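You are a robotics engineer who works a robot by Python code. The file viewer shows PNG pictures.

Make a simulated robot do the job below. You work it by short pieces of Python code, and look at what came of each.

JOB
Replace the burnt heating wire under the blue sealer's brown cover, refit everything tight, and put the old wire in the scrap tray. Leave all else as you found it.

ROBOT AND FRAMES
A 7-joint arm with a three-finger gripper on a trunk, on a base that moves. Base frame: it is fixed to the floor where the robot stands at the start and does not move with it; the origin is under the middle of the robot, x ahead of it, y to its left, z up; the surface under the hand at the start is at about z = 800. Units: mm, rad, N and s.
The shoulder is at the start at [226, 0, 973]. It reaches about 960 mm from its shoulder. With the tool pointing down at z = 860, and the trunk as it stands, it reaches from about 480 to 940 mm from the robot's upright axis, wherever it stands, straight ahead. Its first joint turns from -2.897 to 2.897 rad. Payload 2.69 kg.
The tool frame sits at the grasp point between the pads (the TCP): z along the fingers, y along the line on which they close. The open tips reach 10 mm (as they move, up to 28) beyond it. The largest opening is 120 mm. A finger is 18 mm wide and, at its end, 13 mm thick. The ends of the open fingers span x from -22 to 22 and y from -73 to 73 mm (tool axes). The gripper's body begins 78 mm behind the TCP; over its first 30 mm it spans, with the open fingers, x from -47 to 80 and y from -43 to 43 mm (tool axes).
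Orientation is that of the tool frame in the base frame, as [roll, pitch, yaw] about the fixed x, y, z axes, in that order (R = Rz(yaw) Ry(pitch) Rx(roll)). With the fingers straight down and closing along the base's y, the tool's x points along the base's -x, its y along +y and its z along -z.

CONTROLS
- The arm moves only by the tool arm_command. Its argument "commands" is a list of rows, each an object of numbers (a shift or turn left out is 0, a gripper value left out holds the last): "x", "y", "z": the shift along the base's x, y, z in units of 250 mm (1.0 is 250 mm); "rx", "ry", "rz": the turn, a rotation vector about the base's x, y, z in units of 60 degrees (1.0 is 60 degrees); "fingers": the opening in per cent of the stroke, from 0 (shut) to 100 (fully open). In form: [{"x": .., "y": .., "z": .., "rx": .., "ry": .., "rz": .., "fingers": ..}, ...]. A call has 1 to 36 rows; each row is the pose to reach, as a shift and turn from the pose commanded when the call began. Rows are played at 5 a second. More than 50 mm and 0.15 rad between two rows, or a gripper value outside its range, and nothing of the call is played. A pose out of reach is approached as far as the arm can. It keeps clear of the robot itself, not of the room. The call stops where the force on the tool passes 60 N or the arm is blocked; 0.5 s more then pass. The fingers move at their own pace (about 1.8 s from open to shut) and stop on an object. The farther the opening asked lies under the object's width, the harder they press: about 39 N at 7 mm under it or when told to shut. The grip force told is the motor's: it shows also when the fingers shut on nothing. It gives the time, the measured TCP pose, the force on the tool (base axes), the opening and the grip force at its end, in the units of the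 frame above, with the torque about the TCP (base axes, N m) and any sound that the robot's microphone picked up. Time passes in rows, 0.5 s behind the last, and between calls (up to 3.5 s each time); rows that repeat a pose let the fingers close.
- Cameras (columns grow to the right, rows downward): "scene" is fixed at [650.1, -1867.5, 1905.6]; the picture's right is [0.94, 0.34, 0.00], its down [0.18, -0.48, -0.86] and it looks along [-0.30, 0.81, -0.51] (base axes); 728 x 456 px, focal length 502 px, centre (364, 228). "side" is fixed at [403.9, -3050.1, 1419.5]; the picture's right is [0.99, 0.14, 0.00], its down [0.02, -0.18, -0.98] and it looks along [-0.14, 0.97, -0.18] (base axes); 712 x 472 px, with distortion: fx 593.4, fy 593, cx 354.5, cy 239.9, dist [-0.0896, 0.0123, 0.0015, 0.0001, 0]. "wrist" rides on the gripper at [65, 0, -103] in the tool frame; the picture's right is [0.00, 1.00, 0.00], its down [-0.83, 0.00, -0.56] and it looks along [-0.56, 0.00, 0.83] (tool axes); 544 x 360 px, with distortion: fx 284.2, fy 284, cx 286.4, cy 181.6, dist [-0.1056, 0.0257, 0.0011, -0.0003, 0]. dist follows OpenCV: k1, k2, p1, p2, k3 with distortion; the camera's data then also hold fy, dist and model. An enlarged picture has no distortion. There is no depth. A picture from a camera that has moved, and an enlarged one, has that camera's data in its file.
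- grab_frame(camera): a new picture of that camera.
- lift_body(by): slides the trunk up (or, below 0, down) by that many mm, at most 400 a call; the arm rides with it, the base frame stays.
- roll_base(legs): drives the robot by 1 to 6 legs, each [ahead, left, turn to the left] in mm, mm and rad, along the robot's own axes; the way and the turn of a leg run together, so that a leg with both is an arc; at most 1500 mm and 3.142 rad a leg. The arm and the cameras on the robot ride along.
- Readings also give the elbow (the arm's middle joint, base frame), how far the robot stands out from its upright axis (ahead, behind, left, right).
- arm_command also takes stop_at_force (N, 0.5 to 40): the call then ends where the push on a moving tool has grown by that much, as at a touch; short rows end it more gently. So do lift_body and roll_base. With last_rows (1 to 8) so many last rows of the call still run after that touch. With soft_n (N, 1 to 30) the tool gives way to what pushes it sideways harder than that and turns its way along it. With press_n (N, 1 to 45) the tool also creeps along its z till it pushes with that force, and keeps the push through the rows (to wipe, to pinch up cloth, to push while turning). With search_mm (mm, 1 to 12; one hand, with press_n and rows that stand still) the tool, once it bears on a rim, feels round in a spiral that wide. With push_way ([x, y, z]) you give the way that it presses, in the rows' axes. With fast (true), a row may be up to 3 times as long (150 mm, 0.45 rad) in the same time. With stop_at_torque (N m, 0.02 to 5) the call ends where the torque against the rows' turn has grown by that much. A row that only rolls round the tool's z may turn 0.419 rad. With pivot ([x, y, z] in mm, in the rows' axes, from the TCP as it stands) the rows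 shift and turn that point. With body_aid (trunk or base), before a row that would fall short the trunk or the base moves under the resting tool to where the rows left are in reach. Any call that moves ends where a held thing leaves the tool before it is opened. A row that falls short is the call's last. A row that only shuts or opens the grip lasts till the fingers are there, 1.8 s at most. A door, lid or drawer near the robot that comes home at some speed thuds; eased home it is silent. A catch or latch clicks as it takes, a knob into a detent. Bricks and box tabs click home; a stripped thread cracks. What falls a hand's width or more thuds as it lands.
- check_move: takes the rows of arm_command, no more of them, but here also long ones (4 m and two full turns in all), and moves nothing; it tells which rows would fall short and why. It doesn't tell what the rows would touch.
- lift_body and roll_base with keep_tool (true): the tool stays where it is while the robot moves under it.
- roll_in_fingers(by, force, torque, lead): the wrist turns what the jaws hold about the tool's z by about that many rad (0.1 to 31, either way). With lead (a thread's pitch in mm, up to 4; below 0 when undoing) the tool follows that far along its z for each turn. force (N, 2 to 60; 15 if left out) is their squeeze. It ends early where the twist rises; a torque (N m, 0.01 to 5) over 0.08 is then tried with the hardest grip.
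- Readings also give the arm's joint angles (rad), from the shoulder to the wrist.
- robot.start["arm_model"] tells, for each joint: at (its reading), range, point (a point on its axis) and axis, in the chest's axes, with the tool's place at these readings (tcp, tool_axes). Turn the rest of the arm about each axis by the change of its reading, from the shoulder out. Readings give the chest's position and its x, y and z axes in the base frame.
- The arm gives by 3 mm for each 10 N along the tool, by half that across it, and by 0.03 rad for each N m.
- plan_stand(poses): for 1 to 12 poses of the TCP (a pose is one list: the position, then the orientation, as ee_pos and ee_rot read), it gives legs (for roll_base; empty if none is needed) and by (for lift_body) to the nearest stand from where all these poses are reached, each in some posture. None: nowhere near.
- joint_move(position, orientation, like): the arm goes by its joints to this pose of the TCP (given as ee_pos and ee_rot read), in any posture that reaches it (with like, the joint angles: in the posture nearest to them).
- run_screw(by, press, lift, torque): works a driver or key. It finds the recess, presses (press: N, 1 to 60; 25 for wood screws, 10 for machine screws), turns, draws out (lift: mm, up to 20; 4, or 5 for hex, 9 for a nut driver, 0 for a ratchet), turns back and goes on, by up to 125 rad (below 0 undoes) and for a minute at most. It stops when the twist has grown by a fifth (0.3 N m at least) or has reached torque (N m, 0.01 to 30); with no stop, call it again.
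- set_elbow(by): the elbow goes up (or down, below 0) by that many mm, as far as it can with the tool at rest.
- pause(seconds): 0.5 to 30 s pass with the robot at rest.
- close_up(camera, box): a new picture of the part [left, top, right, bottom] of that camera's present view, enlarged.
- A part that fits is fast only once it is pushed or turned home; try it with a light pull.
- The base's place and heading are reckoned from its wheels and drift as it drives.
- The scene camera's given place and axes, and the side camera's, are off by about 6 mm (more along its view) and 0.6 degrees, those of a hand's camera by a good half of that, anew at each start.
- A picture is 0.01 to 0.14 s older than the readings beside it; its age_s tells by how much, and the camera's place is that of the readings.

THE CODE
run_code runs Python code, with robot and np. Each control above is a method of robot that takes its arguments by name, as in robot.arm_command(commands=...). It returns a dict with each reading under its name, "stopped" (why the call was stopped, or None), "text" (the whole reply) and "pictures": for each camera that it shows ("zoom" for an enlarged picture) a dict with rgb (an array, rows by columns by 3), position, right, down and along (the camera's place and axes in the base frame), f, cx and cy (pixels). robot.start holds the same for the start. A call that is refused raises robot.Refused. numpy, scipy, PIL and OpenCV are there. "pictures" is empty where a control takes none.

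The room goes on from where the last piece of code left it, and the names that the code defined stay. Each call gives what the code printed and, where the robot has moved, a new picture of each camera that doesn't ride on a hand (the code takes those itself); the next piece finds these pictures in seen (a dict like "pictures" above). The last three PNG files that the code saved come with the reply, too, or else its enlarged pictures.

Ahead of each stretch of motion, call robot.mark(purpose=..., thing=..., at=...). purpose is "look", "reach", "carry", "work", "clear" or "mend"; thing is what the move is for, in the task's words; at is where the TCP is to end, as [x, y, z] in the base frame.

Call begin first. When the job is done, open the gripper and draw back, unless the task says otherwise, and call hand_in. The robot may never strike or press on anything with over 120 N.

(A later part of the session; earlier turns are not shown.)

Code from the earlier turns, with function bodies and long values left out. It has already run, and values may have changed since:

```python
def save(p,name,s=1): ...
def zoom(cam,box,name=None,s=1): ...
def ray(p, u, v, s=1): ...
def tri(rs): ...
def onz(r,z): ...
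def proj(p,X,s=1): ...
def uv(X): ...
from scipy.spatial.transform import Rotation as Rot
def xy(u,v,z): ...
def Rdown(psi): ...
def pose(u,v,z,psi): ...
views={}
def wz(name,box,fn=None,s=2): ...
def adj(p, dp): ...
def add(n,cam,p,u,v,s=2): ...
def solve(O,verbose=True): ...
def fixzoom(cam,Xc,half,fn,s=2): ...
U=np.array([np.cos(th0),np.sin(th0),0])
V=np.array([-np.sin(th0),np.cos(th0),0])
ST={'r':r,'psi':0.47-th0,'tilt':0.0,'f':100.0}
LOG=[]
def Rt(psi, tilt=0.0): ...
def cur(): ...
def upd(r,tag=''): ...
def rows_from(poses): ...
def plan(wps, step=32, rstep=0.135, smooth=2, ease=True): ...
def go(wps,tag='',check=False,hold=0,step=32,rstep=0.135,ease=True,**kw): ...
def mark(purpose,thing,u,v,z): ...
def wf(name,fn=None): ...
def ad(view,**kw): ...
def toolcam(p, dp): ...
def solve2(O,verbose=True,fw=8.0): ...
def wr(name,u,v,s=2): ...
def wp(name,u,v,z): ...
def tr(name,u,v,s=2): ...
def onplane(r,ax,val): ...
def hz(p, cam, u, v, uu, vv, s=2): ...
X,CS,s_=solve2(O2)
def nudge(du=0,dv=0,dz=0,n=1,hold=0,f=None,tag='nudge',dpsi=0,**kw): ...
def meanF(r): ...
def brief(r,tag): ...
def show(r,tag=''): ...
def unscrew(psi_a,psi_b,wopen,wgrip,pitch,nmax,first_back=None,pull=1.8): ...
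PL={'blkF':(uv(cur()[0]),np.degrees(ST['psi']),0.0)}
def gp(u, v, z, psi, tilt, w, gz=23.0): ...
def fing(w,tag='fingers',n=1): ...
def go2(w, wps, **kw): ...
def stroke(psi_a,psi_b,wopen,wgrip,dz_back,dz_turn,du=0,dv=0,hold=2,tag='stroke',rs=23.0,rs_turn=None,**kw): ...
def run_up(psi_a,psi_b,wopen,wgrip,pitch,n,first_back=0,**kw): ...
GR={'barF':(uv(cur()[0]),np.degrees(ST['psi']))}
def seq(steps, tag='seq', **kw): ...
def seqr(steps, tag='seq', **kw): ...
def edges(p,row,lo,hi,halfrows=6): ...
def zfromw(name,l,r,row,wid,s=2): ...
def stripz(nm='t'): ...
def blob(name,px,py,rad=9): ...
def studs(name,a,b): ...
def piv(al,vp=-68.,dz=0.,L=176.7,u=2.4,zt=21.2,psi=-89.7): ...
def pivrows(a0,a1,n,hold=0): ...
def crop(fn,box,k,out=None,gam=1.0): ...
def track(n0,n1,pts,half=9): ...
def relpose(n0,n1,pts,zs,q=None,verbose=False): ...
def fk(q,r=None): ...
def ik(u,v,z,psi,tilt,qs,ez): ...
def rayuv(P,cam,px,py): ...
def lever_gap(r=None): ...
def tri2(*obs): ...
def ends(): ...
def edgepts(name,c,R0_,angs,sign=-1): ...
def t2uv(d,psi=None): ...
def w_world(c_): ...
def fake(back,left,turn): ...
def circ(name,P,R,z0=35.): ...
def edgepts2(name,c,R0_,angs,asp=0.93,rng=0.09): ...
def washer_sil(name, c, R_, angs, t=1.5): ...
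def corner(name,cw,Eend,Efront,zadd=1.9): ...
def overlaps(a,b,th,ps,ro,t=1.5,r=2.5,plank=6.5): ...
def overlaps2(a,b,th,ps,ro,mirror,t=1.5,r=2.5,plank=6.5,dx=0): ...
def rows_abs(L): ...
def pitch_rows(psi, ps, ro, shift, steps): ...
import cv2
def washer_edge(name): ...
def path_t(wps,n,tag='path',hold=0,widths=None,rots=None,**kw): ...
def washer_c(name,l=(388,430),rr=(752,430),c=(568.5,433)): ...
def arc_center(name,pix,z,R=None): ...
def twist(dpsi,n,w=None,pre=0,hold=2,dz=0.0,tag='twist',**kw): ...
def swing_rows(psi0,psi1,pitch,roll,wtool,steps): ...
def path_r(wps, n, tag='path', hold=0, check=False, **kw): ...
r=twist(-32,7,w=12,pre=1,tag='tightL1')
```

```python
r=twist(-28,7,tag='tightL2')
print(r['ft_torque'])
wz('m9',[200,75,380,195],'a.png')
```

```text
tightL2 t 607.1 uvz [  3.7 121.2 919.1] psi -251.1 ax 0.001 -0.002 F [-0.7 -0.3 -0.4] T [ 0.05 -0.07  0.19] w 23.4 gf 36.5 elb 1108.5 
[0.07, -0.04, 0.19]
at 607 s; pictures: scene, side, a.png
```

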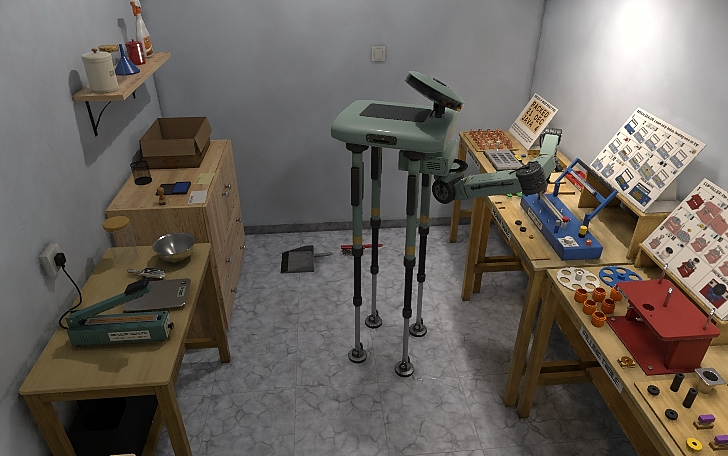

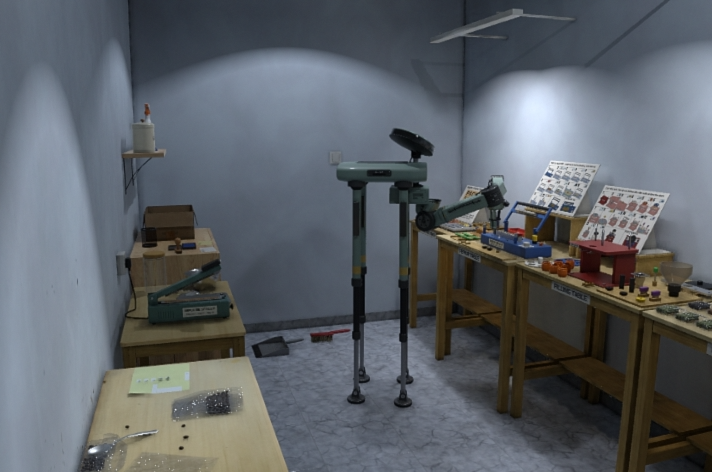

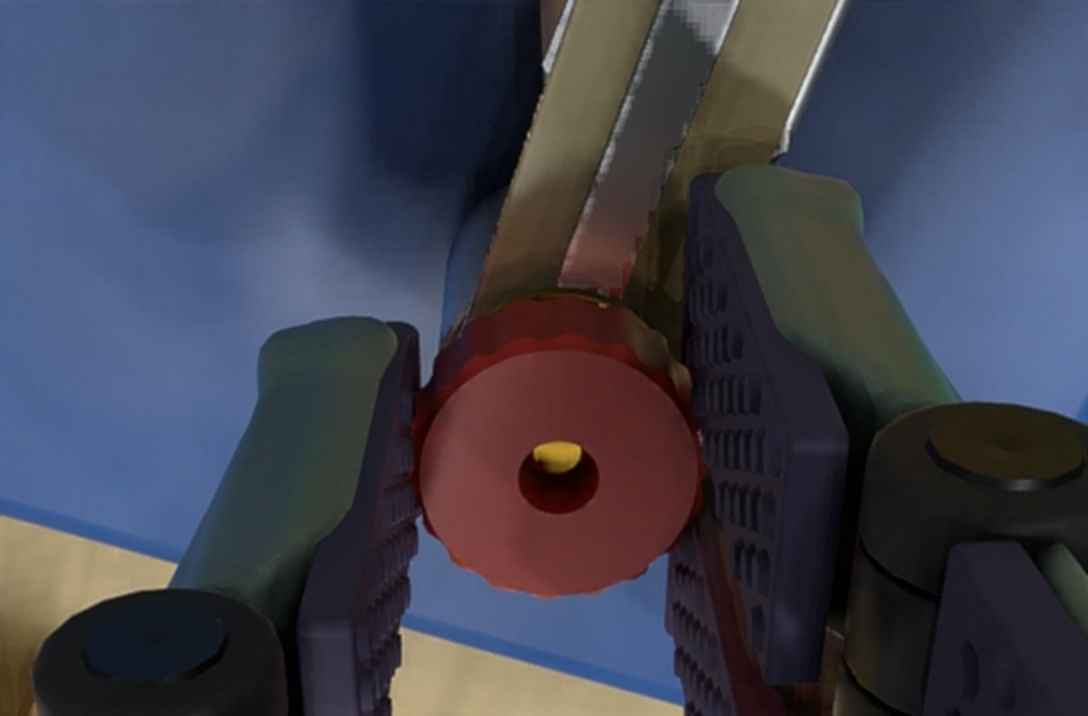

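```python
print(ST['r']["joints allow a turn about the tool's z of"])
r=twist(-9.5,3,tag='tightL3')
print(r['ft_torque'])
wz('m10',[200,75,380,195],'a.png')
```

```text
[0.698, -5.411]
tightL3 t 608.2 uvz [  3.8 121.1 919.3] psi -260.5 ax 0.003 -0.002 F [ 1.7 -0.1 -5.5] T [-0.04 -0.05  0.27] w 23.4 gf 36.2 elb 1118.5 
[-0.02, -0.06, 0.27]
at 608 s; pictures: scene, side, a.png
```

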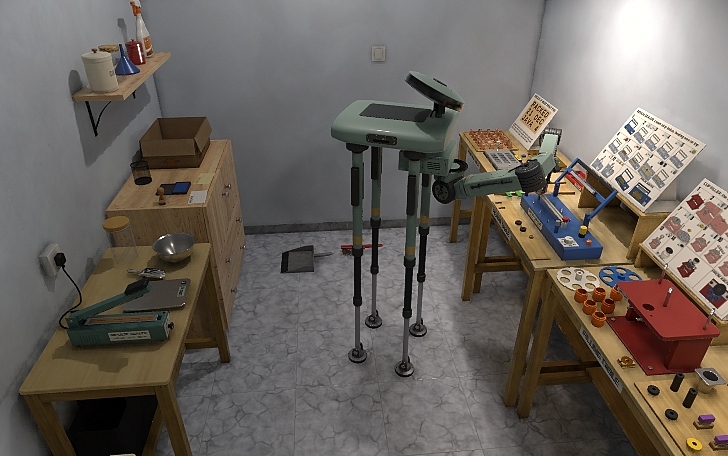

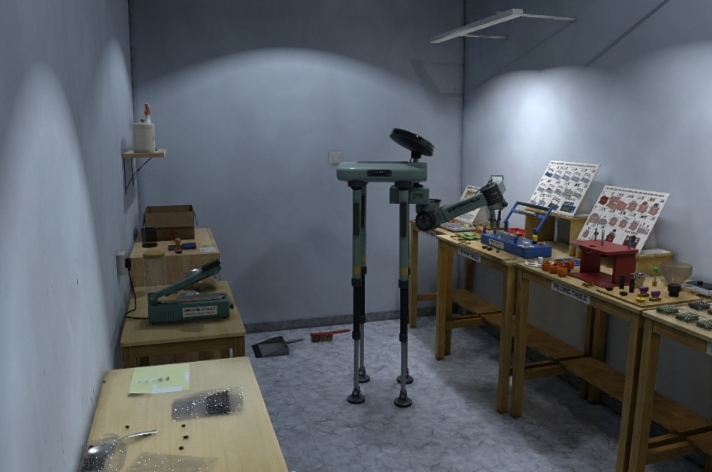

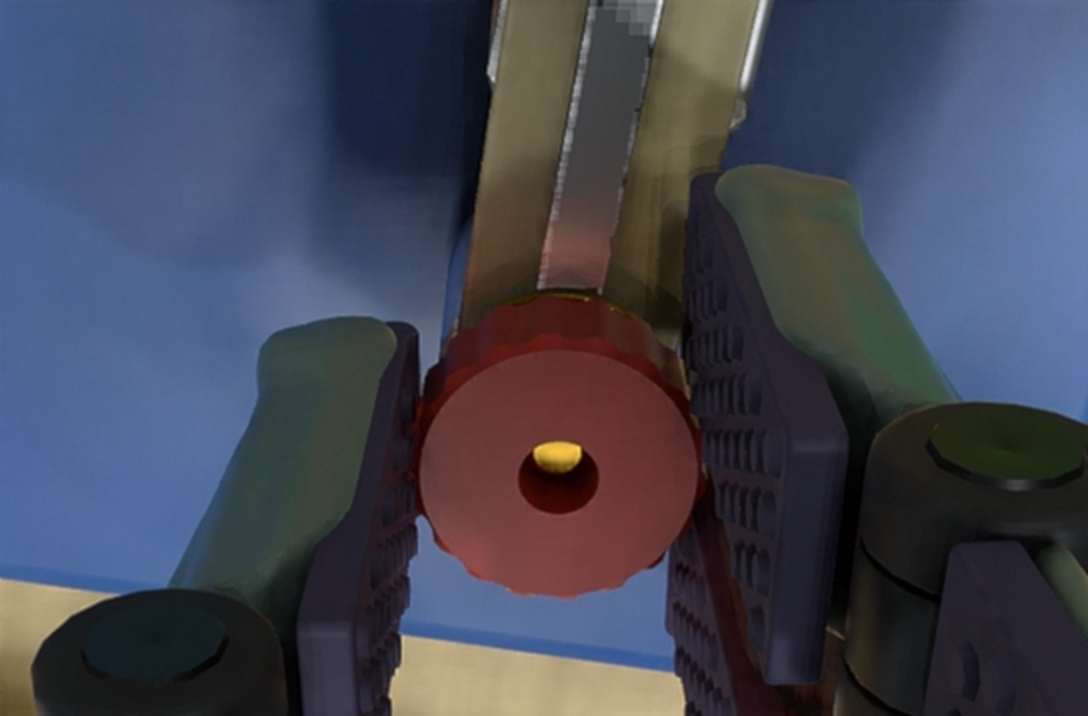

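```python
from scipy.ndimage import map_coordinates
def rib_phase(name,c_px,z,nrib=20,R=(11.2,13.2),arc=(115,245),show=None):
    cam=toolcam(views[name],CS['wrist']);c=onplane(tr(name,*c_px),2,z)
    # homography from the plane to the picture
    pts=[(400,300),(700,300),(700,650),(400,650)]
    Pp=np.array([onplane(tr(name,*p),2,z+1.2)[:2] for p in pts],np.float32)
    H=cv2.getPerspectiveTransform(Pp,(np.array(pts,np.float32))/2-0.5)
    th=np.radians(np.arange(arc[0],arc[1],0.5));rr=np.arange(R[0],R[1],0.05)
    X=c[0]+rr[:,None]*np.cos(th);Y=c[1]+rr[:,None]*np.sin(th)
    q=cv2.perspectiveTransform(np.stack([X,Y],-1).reshape(-1,1,2).astype(np.float32),H).reshape(X.shape+(2,))
    im=views[name]['rgb'].astype(float);ch=[map_coordinates(im[...,k],[q[...,1],q[...,0]],order=1) for k in range(3)]
    red=np.clip(((ch[0]-ch[1])/(ch[0]+ch[1]+1)-0.12)/0.12,0,1).sum(0)*0.05
    A=np.c_[np.cos(nrib*th),np.sin(nrib*th),np.ones_like(th),th-np.pi,(th-np.pi)**2,(th-np.pi)**3]
    k=np.linalg.lstsq(A,red,rcond=None)[0]
    return np.degrees(np.arctan2(k[1],k[0]))/nrib,np.hypot(k[0],k[1])
for n,c,ps in (('n7',(558,477),-185.0),('n8',(558.5,478),-200.8),('n9',(553.5,481),-231.2),('n10',(554.5,483),-242.7),('m7',(558,474),-191.4),('m8',(553.5,483),-223.2),('m9',(559,477),-251.1),('m10',(559,477.5),-260.5)):
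    ph,a=rib_phase(n,c,17.5,arc=(135,225));print(n,ps,round(ph,2),round(a,3),'abs (cw) mod18',round((-ps+ph)%18,1))
```

```text
n7 -185.0 -8.16 0.17 abs (cw) mod18 14.8
n8 -200.8 -8.32 0.188 abs (cw) mod18 12.5
n9 -231.2 -1.09 0.201 abs (cw) mod18 14.1
n10 -242.7 -5.46 0.208 abs (cw) mod18 3.2
m7 -191.4 -5.35 0.192 abs (cw) mod18 6.1
m8 -223.2 0.61 0.182 abs (cw) mod18 7.8
m9 -251.1 4.21 0.181 abs (cw) mod18 3.3
m10 -260.5 -3.95 0.179 abs (cw) mod18 4.5
at 608 s; pictures: none, as the robot has not moved
```

```python
i2=[i for i,(t,l) in enumerate(LOG) if t=='toRedL'][0]
for t,l in LOG[max(0,i2-26):i2]:
    R=Rot.from_euler('xyz',l['ee_rot']);x=R.apply([1,0,0]);ps=-90-np.degrees(np.arctan2(x@U,x@V))
    print(t,l['clock'],np.round(uv(np.array(l['ee_pos'])),1),round(ps,1),l['gripper_width'],l['gripper_force'],l.get('mean force',l['contact_force']),(l['stopped'] or '')[:30])
print(PL);print(GR)
save(views['P1'],'a.png',2);save(views['Q1'],'b.png',2);save(views['P'],'c.png',2)
for n in ('P','P1','Q','Q1','Q2','N','N1'): print(n,views[n]['f'],uv(views[n]['tcp'][0]) if 'tcp' in views[n] else None)
```

```text
r7 124.2 [ 48.   -2.  903.4] 12.1 26.9 15.2 [1.7, -2.7, 2.4] 
r8 128.4 [ 48.2  -2.1 902.7] 12.0 26.9 14.6 [-2.7, -1.0, 0.1] 
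r9 133.0 [ 48.8  -1.9 903. ] 11.9 27.1 18.0 [-1.4, 0.2, -3.3] 
r10 137.3 [ 49.2  -2.3 905.1] 11.9 26.8 18.2 [0.5, -0.7, 2.4] 
u0 141.5 [ 48.2  -1.8 903.8] 12.0 27.2 18.3 [0.92, 1.0, -6.31] 
u1 146.0 [ 48.9  -1.1 908. ] 12.0 27.2 18.7 [0.47, -0.65, 0.42] 
carry 149.8 [-132.5    5.6  846.3] -90.0 27.2 17.6 [0.1, 0.6, -0.6] 
set 151.5 [-131.     5.7  841.4] -89.8 27.2 18.1 [0.2, 0.1, -0.1] stopped in row 6: the force on
toBar 154.2 [-45.8  -1.8 907.5] -89.9 29.0 0.0 [-0.2, -0.6, 0.3] 
down 156.3 [-43.5  -0.5 889.7] -90.0 28.2 0.1 [-0.3, -0.5, 1.1] stopped in row 8: the force on
grip 157.4 [-43.5  -1.5 891.1] -89.9 19.9 29.6 [0.33, 0.11, 0.19] 
lift 158.7 [-44.   -0.5 909.7] -89.9 19.9 30.1 [0.1, -0.1, -0.6] 
carry 162.4 [-85.1 338.3 851.7] -89.9 19.9 29.8 [-0.1, 0.0, -0.8] 
set 164.2 [-84.6 337.4 842.2] -89.9 19.9 30.1 [-0.3, 0.3, 0.9] stopped in row 6: the force on
toBar 168.2 [ 47.8  -1.  907.5] -90.4 28.8 0.0 [0.1, -0.4, -0.6] 
down 170.5 [ 50.1  -1.8 890.1] -90.0 27.4 0.0 [0.1, -0.6, 0.5] stopped in row 9: the force on
grip 171.7 [ 49.9  -1.8 890.1] -90.0 19.7 29.7 [-0.21, -0.14, 0.21] 
lift 172.9 [ 51.1  -2.1 908.2] -90.0 19.7 30.3 [-0.8, 0.1, 0.3] 
carry 176.9 [-35.2 335.5 849.5] -89.9 19.7 30.2 [0.2, 0.1, -0.4] 
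set 178.6 [-36.1 336.6 842. ] -89.8 19.7 29.7 [0.2, -0.1, 0.1] stopped in row 6: the force on
toCover 182.4 [  1.6  -0.5 926.5] -90.0 38.3 0.1 [-0.7, -1.3, -0.6] 
down 184.0 [  5.6  -2.1 900.4] -89.5 36.4 0.0 [0.3, -0.1, 0.0] 
grip 185.2 [  3.8  -1.9 899.7] -89.5 27.0 26.6 [-2.29, -0.84, 0.26] 
lift 187.0 [  3.2  -2.1 931.3] -89.5 27.0 26.5 [-0.1, 0.3, -0.3] 
carry 191.1 [ 63.7 330.2 862.2] -89.9 27.0 26.6 [-0.1, -0.6, -0.1] 
set 192.9 [ 63.3 330.6 853.7] -89.9 27.0 26.3 [0.0, 0.9, 1.0] stopped in row 7: the force on
{'blkF': (array([-132.15,  -49.8 ,  839.1 ]), np.float64(-130.06989253043673), 0.0), 'blkB': (array([-131.05,    5.66,  841.4 ]), np.float64(-89.84547377162154), 4.6), 'barF': (array([-84.59, 337.43, 842.2 ]), np.float64(-89.90563172712108), 0), 'barB': (array([-36.07, 336.6 , 842.  ]), np.float64(-89.84722608426996), 0), 'cover': (array([ 63.26, 330.64, 853.7 ]), np.float64(-89.90566568339503), 0), 'redL': (array([-110.68,   49.68,  842.5 ]), np.float64(-90.1302692602748), 0), 'washL': (array([-132.52, -148.76,  836.5 ]), np.float64(-179.91724404614774), 0), 'redR': (array([-128.97, -192.15,  842.8 ]), np.float64(-90.02012141616238), 0), 'washR': (array([-132.55, -231.44,  836.1 ]), np.float64(-89.67557004919051), 0)}
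{'barF': (array([-43.53,  -1.49, 891.1 ]), np.float64(-89.90809337523586)), 'barB': (array([ 49.93,  -1.83, 890.1 ]), np.float64(-89.96267708871028)), 'cover': (array([  3.76,  -1.87, 899.7 ]), np.float64(-89.50450397450382)), 'washL': (array([  3.6 , 124.28, 915.  ]), np.float64(-179.91724404614774))}
P 284.2 [  3.76  -1.87 899.7 ]
P1 467.9 None
Q 284.2 [ 63.72 330.21 862.2 ]
Q1 467.9 None
Q2 515.8 None
N 284.2 [  1.62  -0.54 926.5 ]
N1 429.2 None
at 608 s; pictures: a.png, b.png, c.png
```

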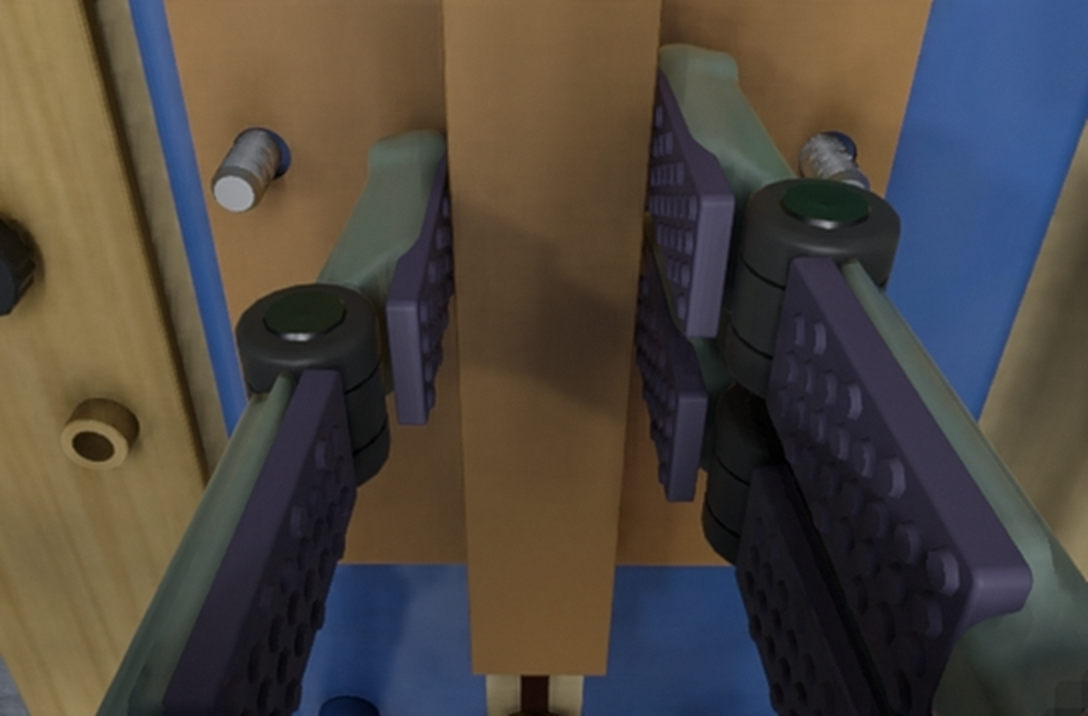

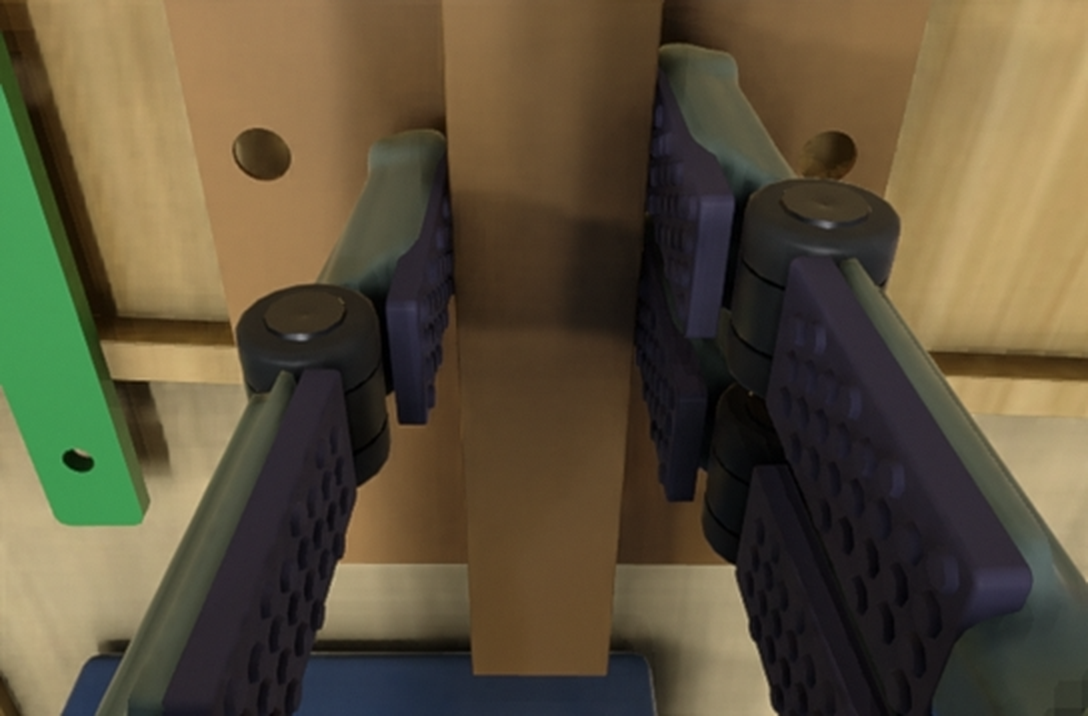

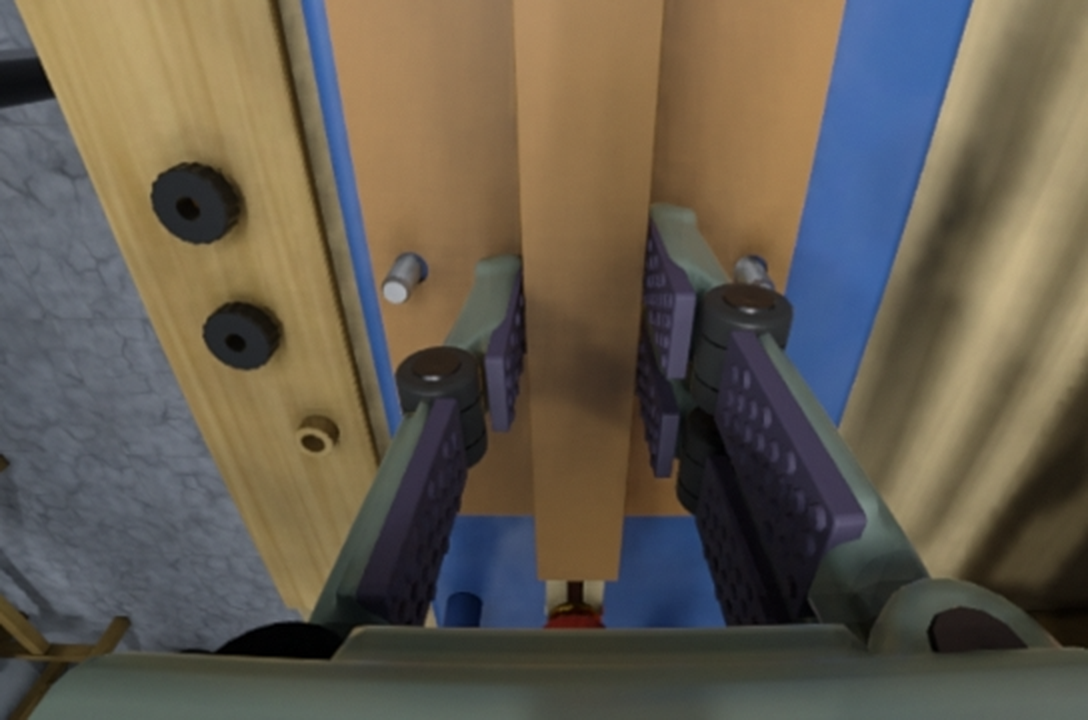

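```python
mark('clear','left red nut',3.8,121,946)
r=seq([(0,0,0,31),(0,0,0,31),(0,0,10,31),(0,0,26,32)],'rel')
wf('g0','c.png')
mark('reach','brown cover',63.3,329.8,882)
wps=[(0,160,965,-225,0,35),(8,235,965,-165,0,37),(45,305,935,-110,0,38),(62,328,900,-92,0,38),(63.3,329.8,882,-89.9,0,38)]
go(wps,check=True,rstep=0.2)
try:
    r=go(wps,'to cover',rstep=0.2)
except robot.Refused as e:
    print(e);r=go(wps,'to cover')
wz('g1',[170,90,410,300],'a.png')
fixzoom('side',xy(2,-10,890),30,'b.png')
```

```text
rel t 611.2 uvz [  2.8 122.4 947.4] psi -261.0 ax 0.007 -0.001 F [-0.   0.2  0.2] T [ 0.   -0.02 -0.02] w 31.1 gf 0.2 elb 1131.8 
17 every row is in reach
row 2 steps farther than a row can; nothing moved
to cover t 616.5 uvz [ 63.6 331.3 882.3] psi -89.7 ax 0.003 -0.004 F [ 0.2 -1.1  0.3] T [ 0.02  0.04 -0.01] w 37.8 gf 0.0 elb 1046.8
at 616 s; pictures: scene, side, c.png, a.png, b.png
```

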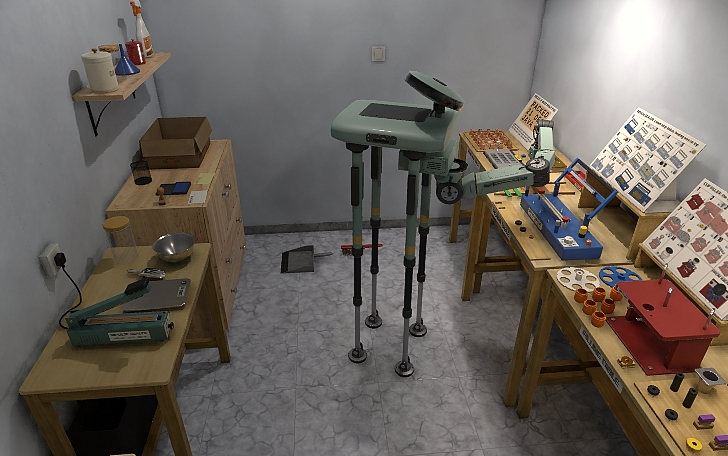

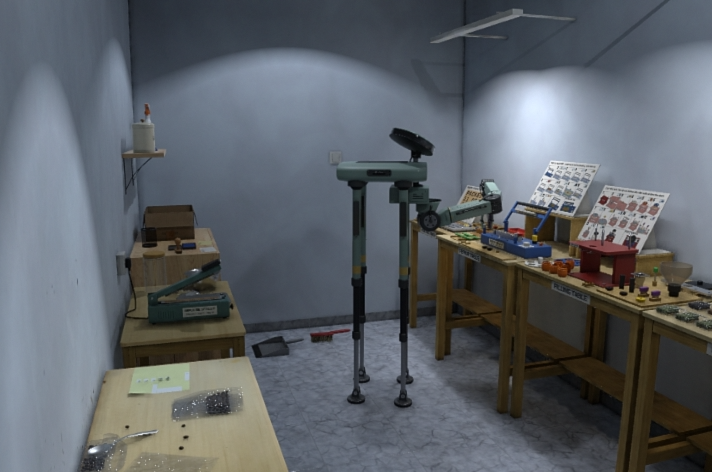

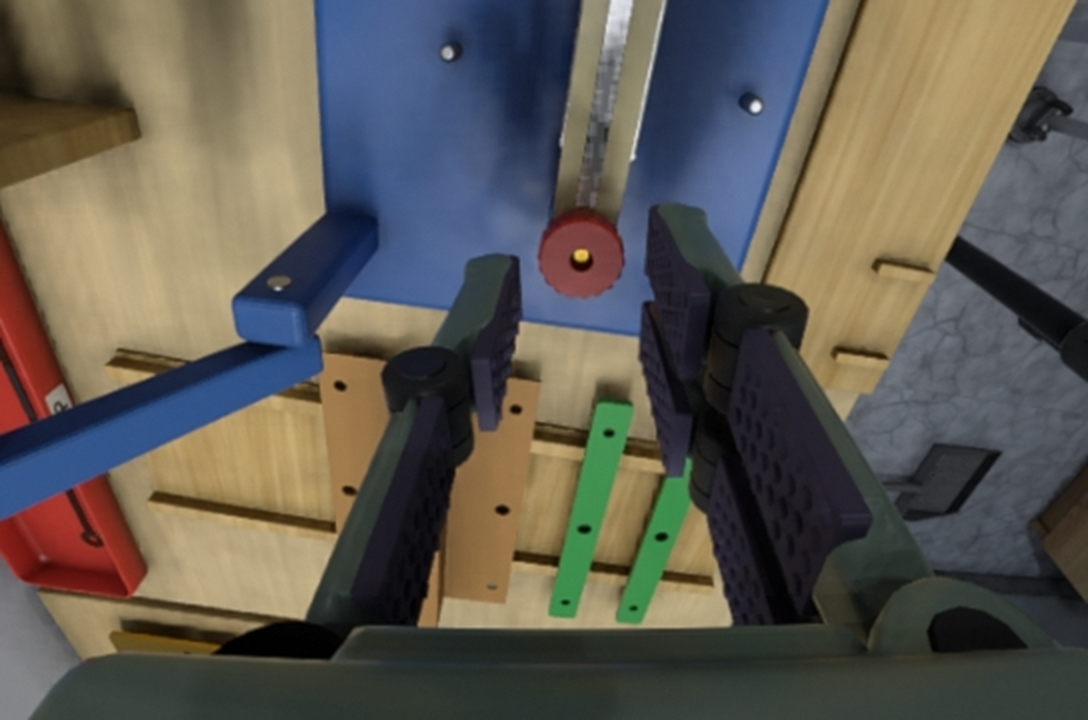

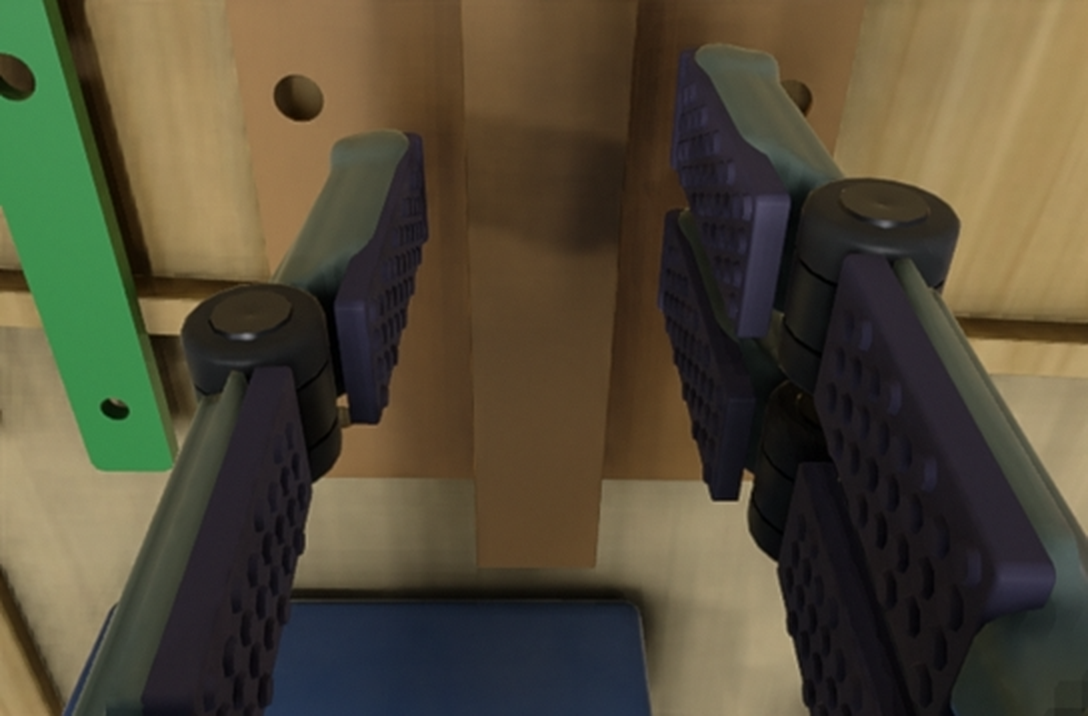

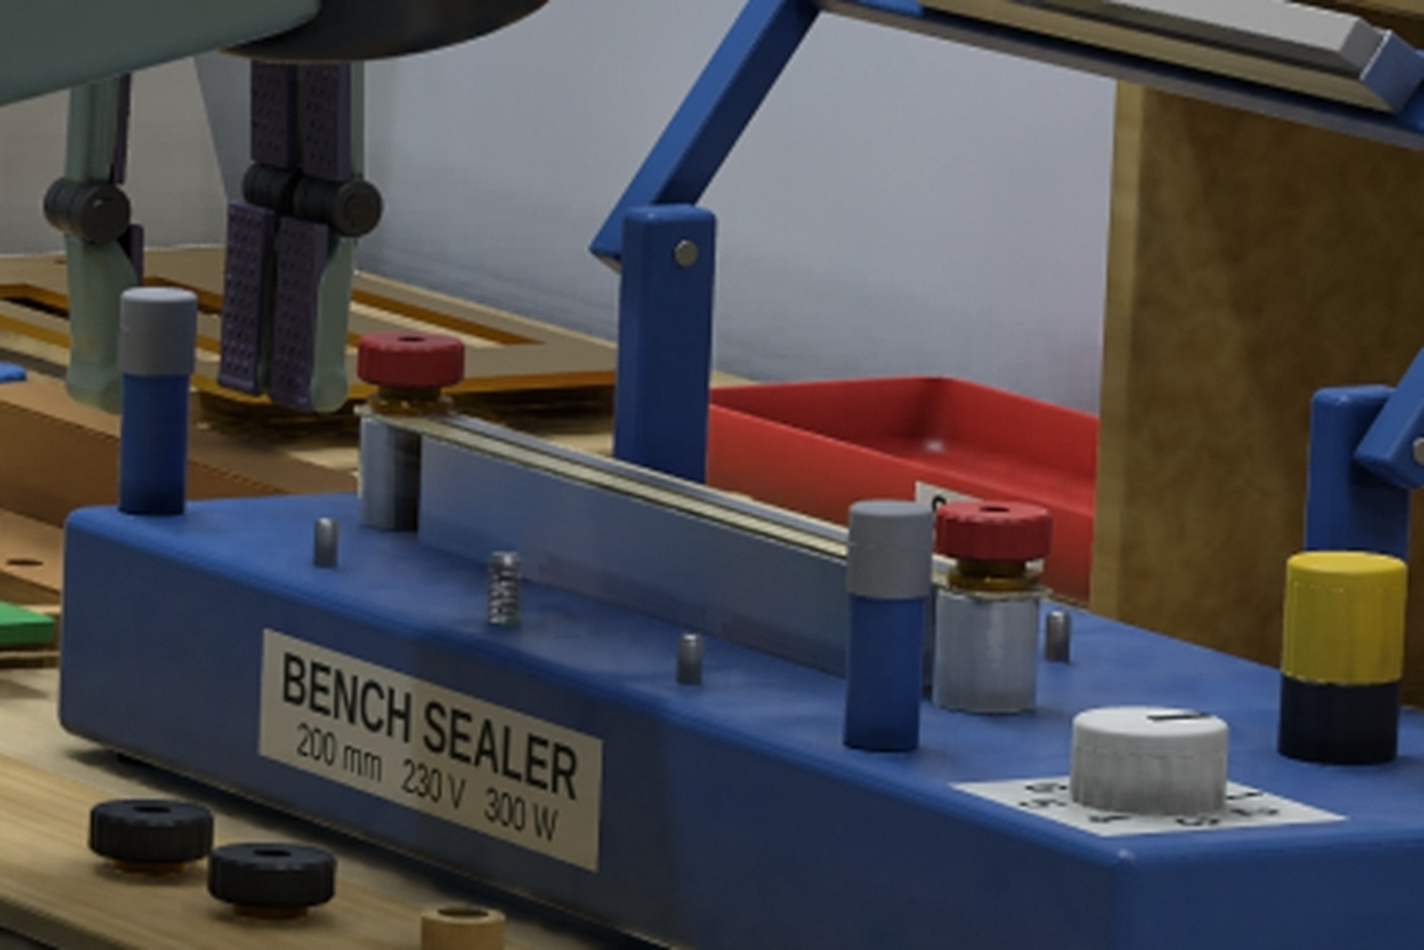

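```python
def two(name,a,b,D=94.2):
    ra=tr(name,*a);rb=tr(name,*b);pa=onplane(ra,2,50.);pb=onplane(rb,2,50.)
    z=ra[0][2]+(50-ra[0][2])*D/np.linalg.norm(pa-pb);pa=onplane(ra,2,z);pb=onplane(rb,2,z)
    return (pa+pb)/2,np.degrees(np.arctan2(pb[0]-pa[0],pb[1]-pa[1])),pa,pb
q=two('Q1',(261.5,153.5),(829,154.5));print(q)
g=two('g1',(298.5,97.5),(788,98));print(g)
for n,P in (('Q1',[(444,0),(460,400),(472,672),(608,674),(622,500),(662,0),(345,563),(700,564)]),('g1',[(461,0),(470,300),(477,566),(595,567),(606,440),(638,0),(330,477),(700,480)])):
    zf=(q if n=='Q1' else g)[0][2]
    print(n,np.round([onplane(tr(n,*p),2,zf-(28 if k<6 else 0))[:2] for k,p in enumerate(P)],1).tolist())
print(t2uv(g[0]-q[0]))
```

```text
(array([ 0.49, -0.11, 40.02]), np.float64(-0.1265852975518232), array([  0.59, -47.21,  40.02]), array([ 0.39, 46.99, 40.02]))
(array([-0.85, -0.17, 68.94]), np.float64(-0.08405749403292556), array([ -0.78, -47.27,  68.94]), array([-0.92, 46.93, 68.94]))
Q1 [[33.4, -13.0], [-29.1, -13.7], [-99.3, -14.4], [-99.9, 12.9], [-51.2, 13.2], [33.4, 13.5], [-99.3, -44.5], [-99.5, 35.5]]
g1 [[25.4, -13.1], [-29.0, -13.8], [-101.3, -14.9], [-101.6, 12.0], [-63.3, 12.8], [25.4, 13.8], [-100.6, -53.3], [-101.6, 40.0]]
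[  0.02  -1.45 -28.92]
at 616 s; pictures: none, as the robot has not moved
```

```python
mark('reach','brown cover',63.6,329.9,853.6)
r=seq([(0,-0.8,-10,None),(0,-1.3,-22,None),(0,-1.3,-28.7,None),(0,-1.3,-28.7,None),(0,-1.3,-28.7,21),(0,-1.3,-28.7,21),(0,-1.3,-28.7,21)],'grip cover')
print(meanF(r))
wz('g2',[170,90,410,300],'a.png')
```

```text
grip cover t 618.9 uvz [ 63.1 329.2 853.2] psi -89.7 ax 0.005 -0.004 F [ 0.  -0.3 -0.1] T [ 0.01 -0.04  0.02] w 27.2 gf 23.4 elb 1031.3 
[ 0.05 -0.32 -0.07]
at 619 s; pictures: scene, side, a.png
```

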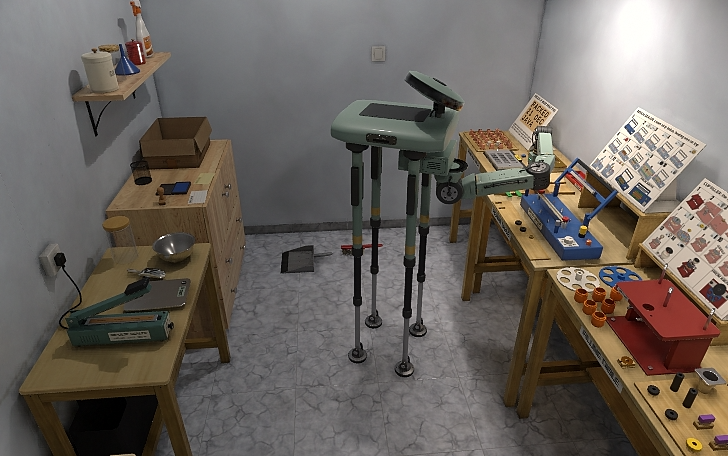

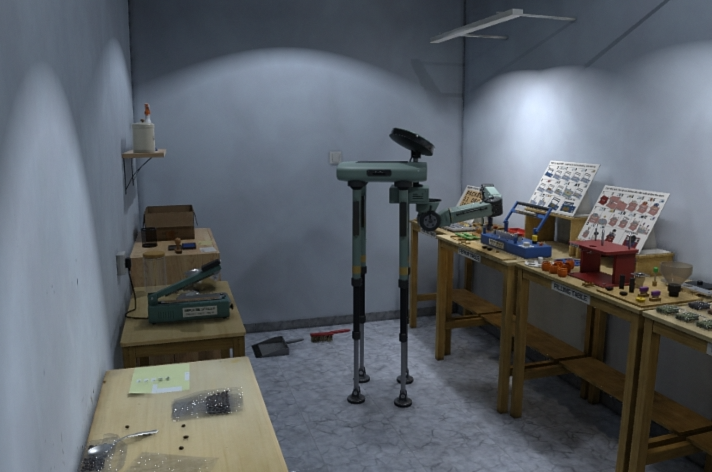

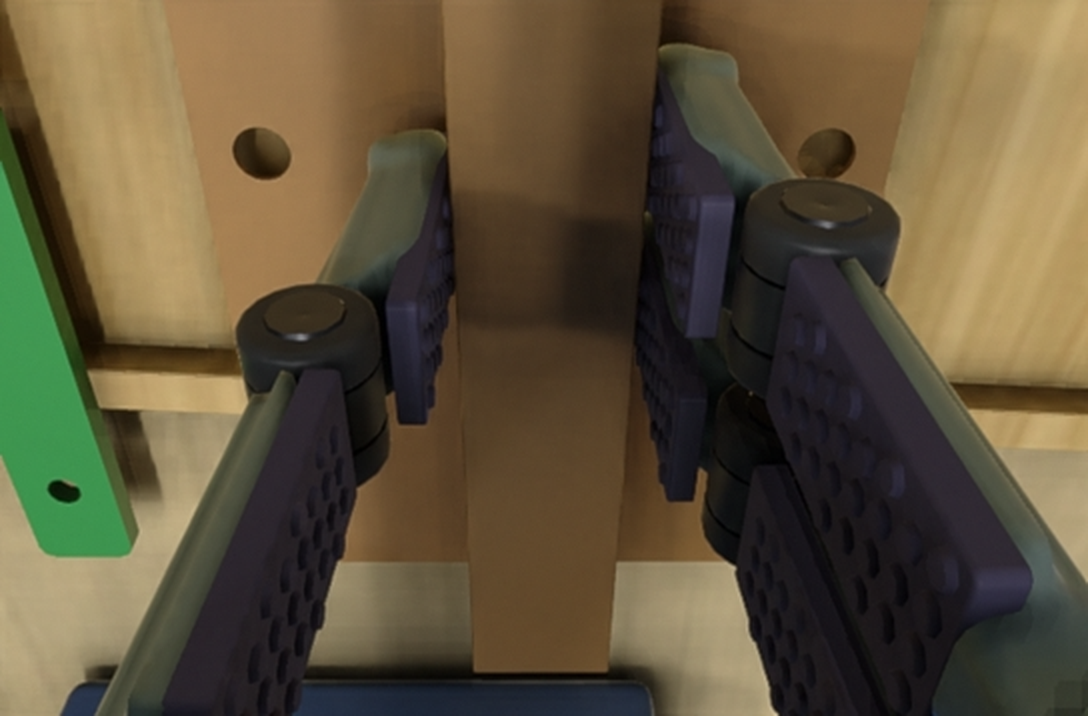

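```python
mark('carry','brown cover',3,-2.6,900)
wps=[(60,329,885,-89.8,0,None),(30,320,945,-89.8,0,None),(3,265,968,-89.8,0,None),(2,120,970,-89.8,0,None),(2.5,15,968,-89.8,0,None),(2.8,-2,952,-89.8,0,None),(2.8,-2.6,936,-89.8,0,None)]
go(wps,check=True)
r=go(wps,'carry cover')
wf('g3','a.png');wz('g3z',[170,90,410,300],'b.png')
fixzoom('scene',xy(2,-10,890),32,'c.png')
```

```text
16 every row is in reach
carry cover t 622.5 uvz [  6.   -2.5 935.3] psi -89.7 ax -0.005 0.003 F [ 0.4  0.4 -0.2] T [ 0.   -0.01  0.01] w 27.2 gf 23.8 elb 1073.3
at 623 s; pictures: scene, side, a.png, b.png, c.png
```

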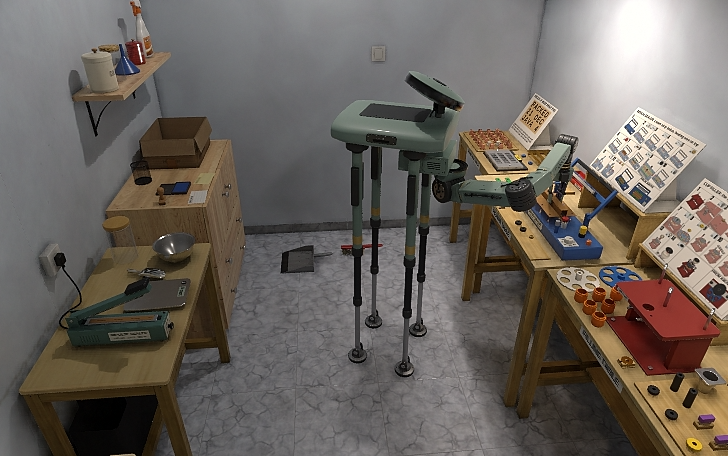

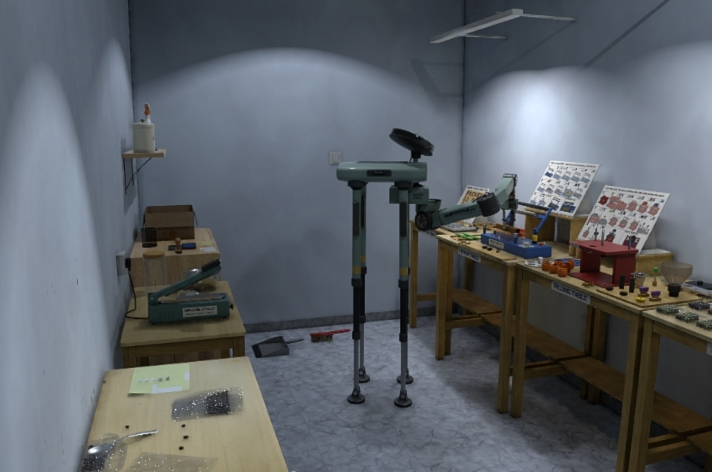

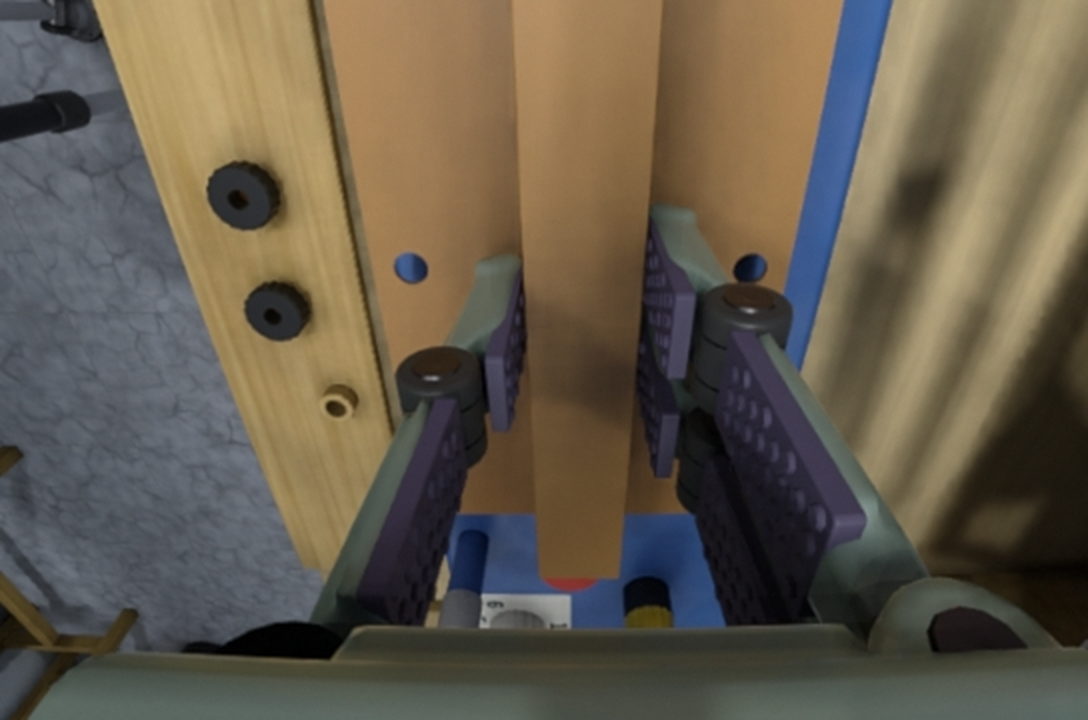

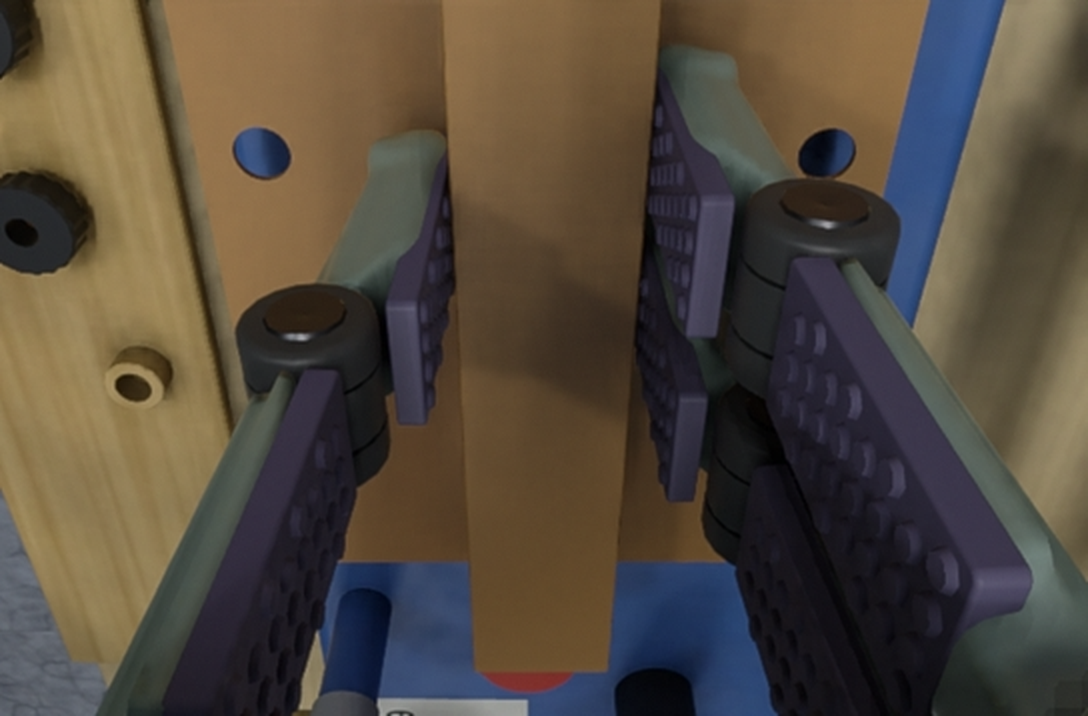

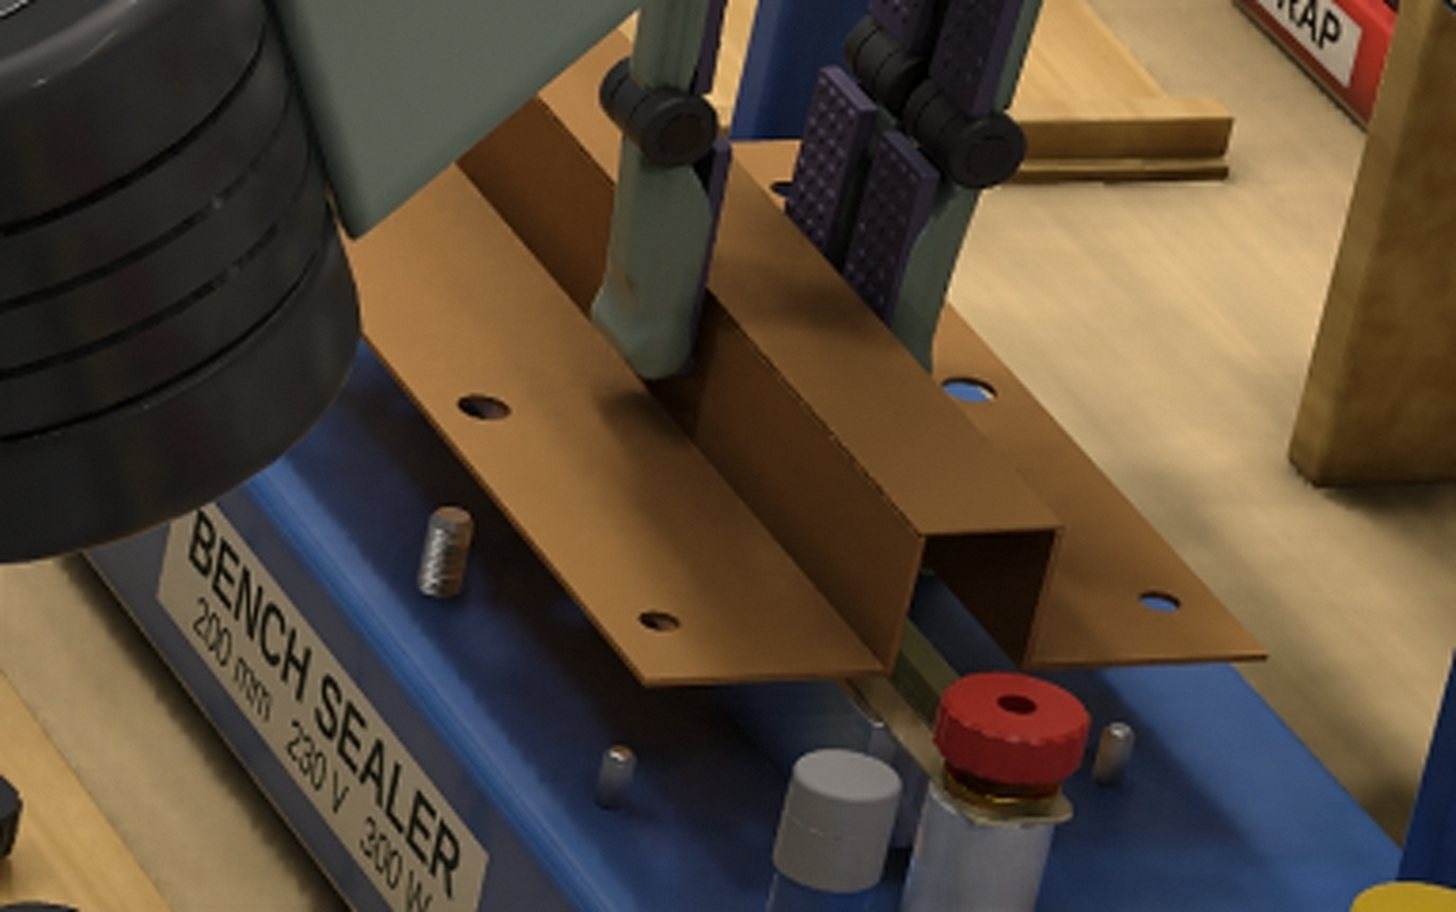

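```python
pc=fixzoom('scene',xy(2,-10,890),32,'c.png')
ps_=fixzoom('side',xy(2,-10,890),24,'b.png')
def fp(pic,px,py,z): return np.array(uv(onz(ray(pic,px,py,2),z)))
for zf in (894.3,895.3,896.3):
    print(zf,'stud',fp(pc,453,514,876.3)-fp(pc,484,407,zf),'pinFR',fp(pc,619,751,869)-fp(pc,659,621,zf),'pinBR',fp(pc,1119,728,869)-fp(pc,1160,601,zf))
for n,P,z in (('P',[(971,2),(905,220),(842,420)],899.7-857.5),('g3',[(892,2),(848,180),(802,362)],935.3-857.5)):
    print(n,np.round([t2uv(onplane(tr(n,*p),2,z))[:2] if n=='g3' else onplane(tr(n,*p),2,z)[[1,0]] for p in P],1).tolist())
print('nut',onplane(tr('g3z',527,692),2,935.3-903),'ridge end',onplane(tr('g3z',541.5,672),2,12))
```

```text
894.3 stud [ -6.08  -8.52 -18.  ] pinFR [ -3.88  -3.08 -25.3 ] pinBR [ -3.22  -2.14 -25.3 ]
895.3 stud [ -5.17  -6.72 -19.  ] pinFR [ -2.97  -1.36 -26.3 ] pinBR [ -2.21  -0.41 -26.3 ]
896.3 stud [ -4.25  -4.91 -20.  ] pinFR [ -2.06   0.36 -27.3 ] pinBR [ -1.2    1.31 -27.3 ]
P [[89.1, 67.8], [88.4, 14.8], [88.8, -55.7]]
g3 [[87.2, 67.9], [86.4, 16.2], [86.6, -55.0]]
nut [-135.94   -3.57   32.3 ] ridge end [-99.24  -0.43  12.  ]
at 623 s; pictures: c.png, b.png
```

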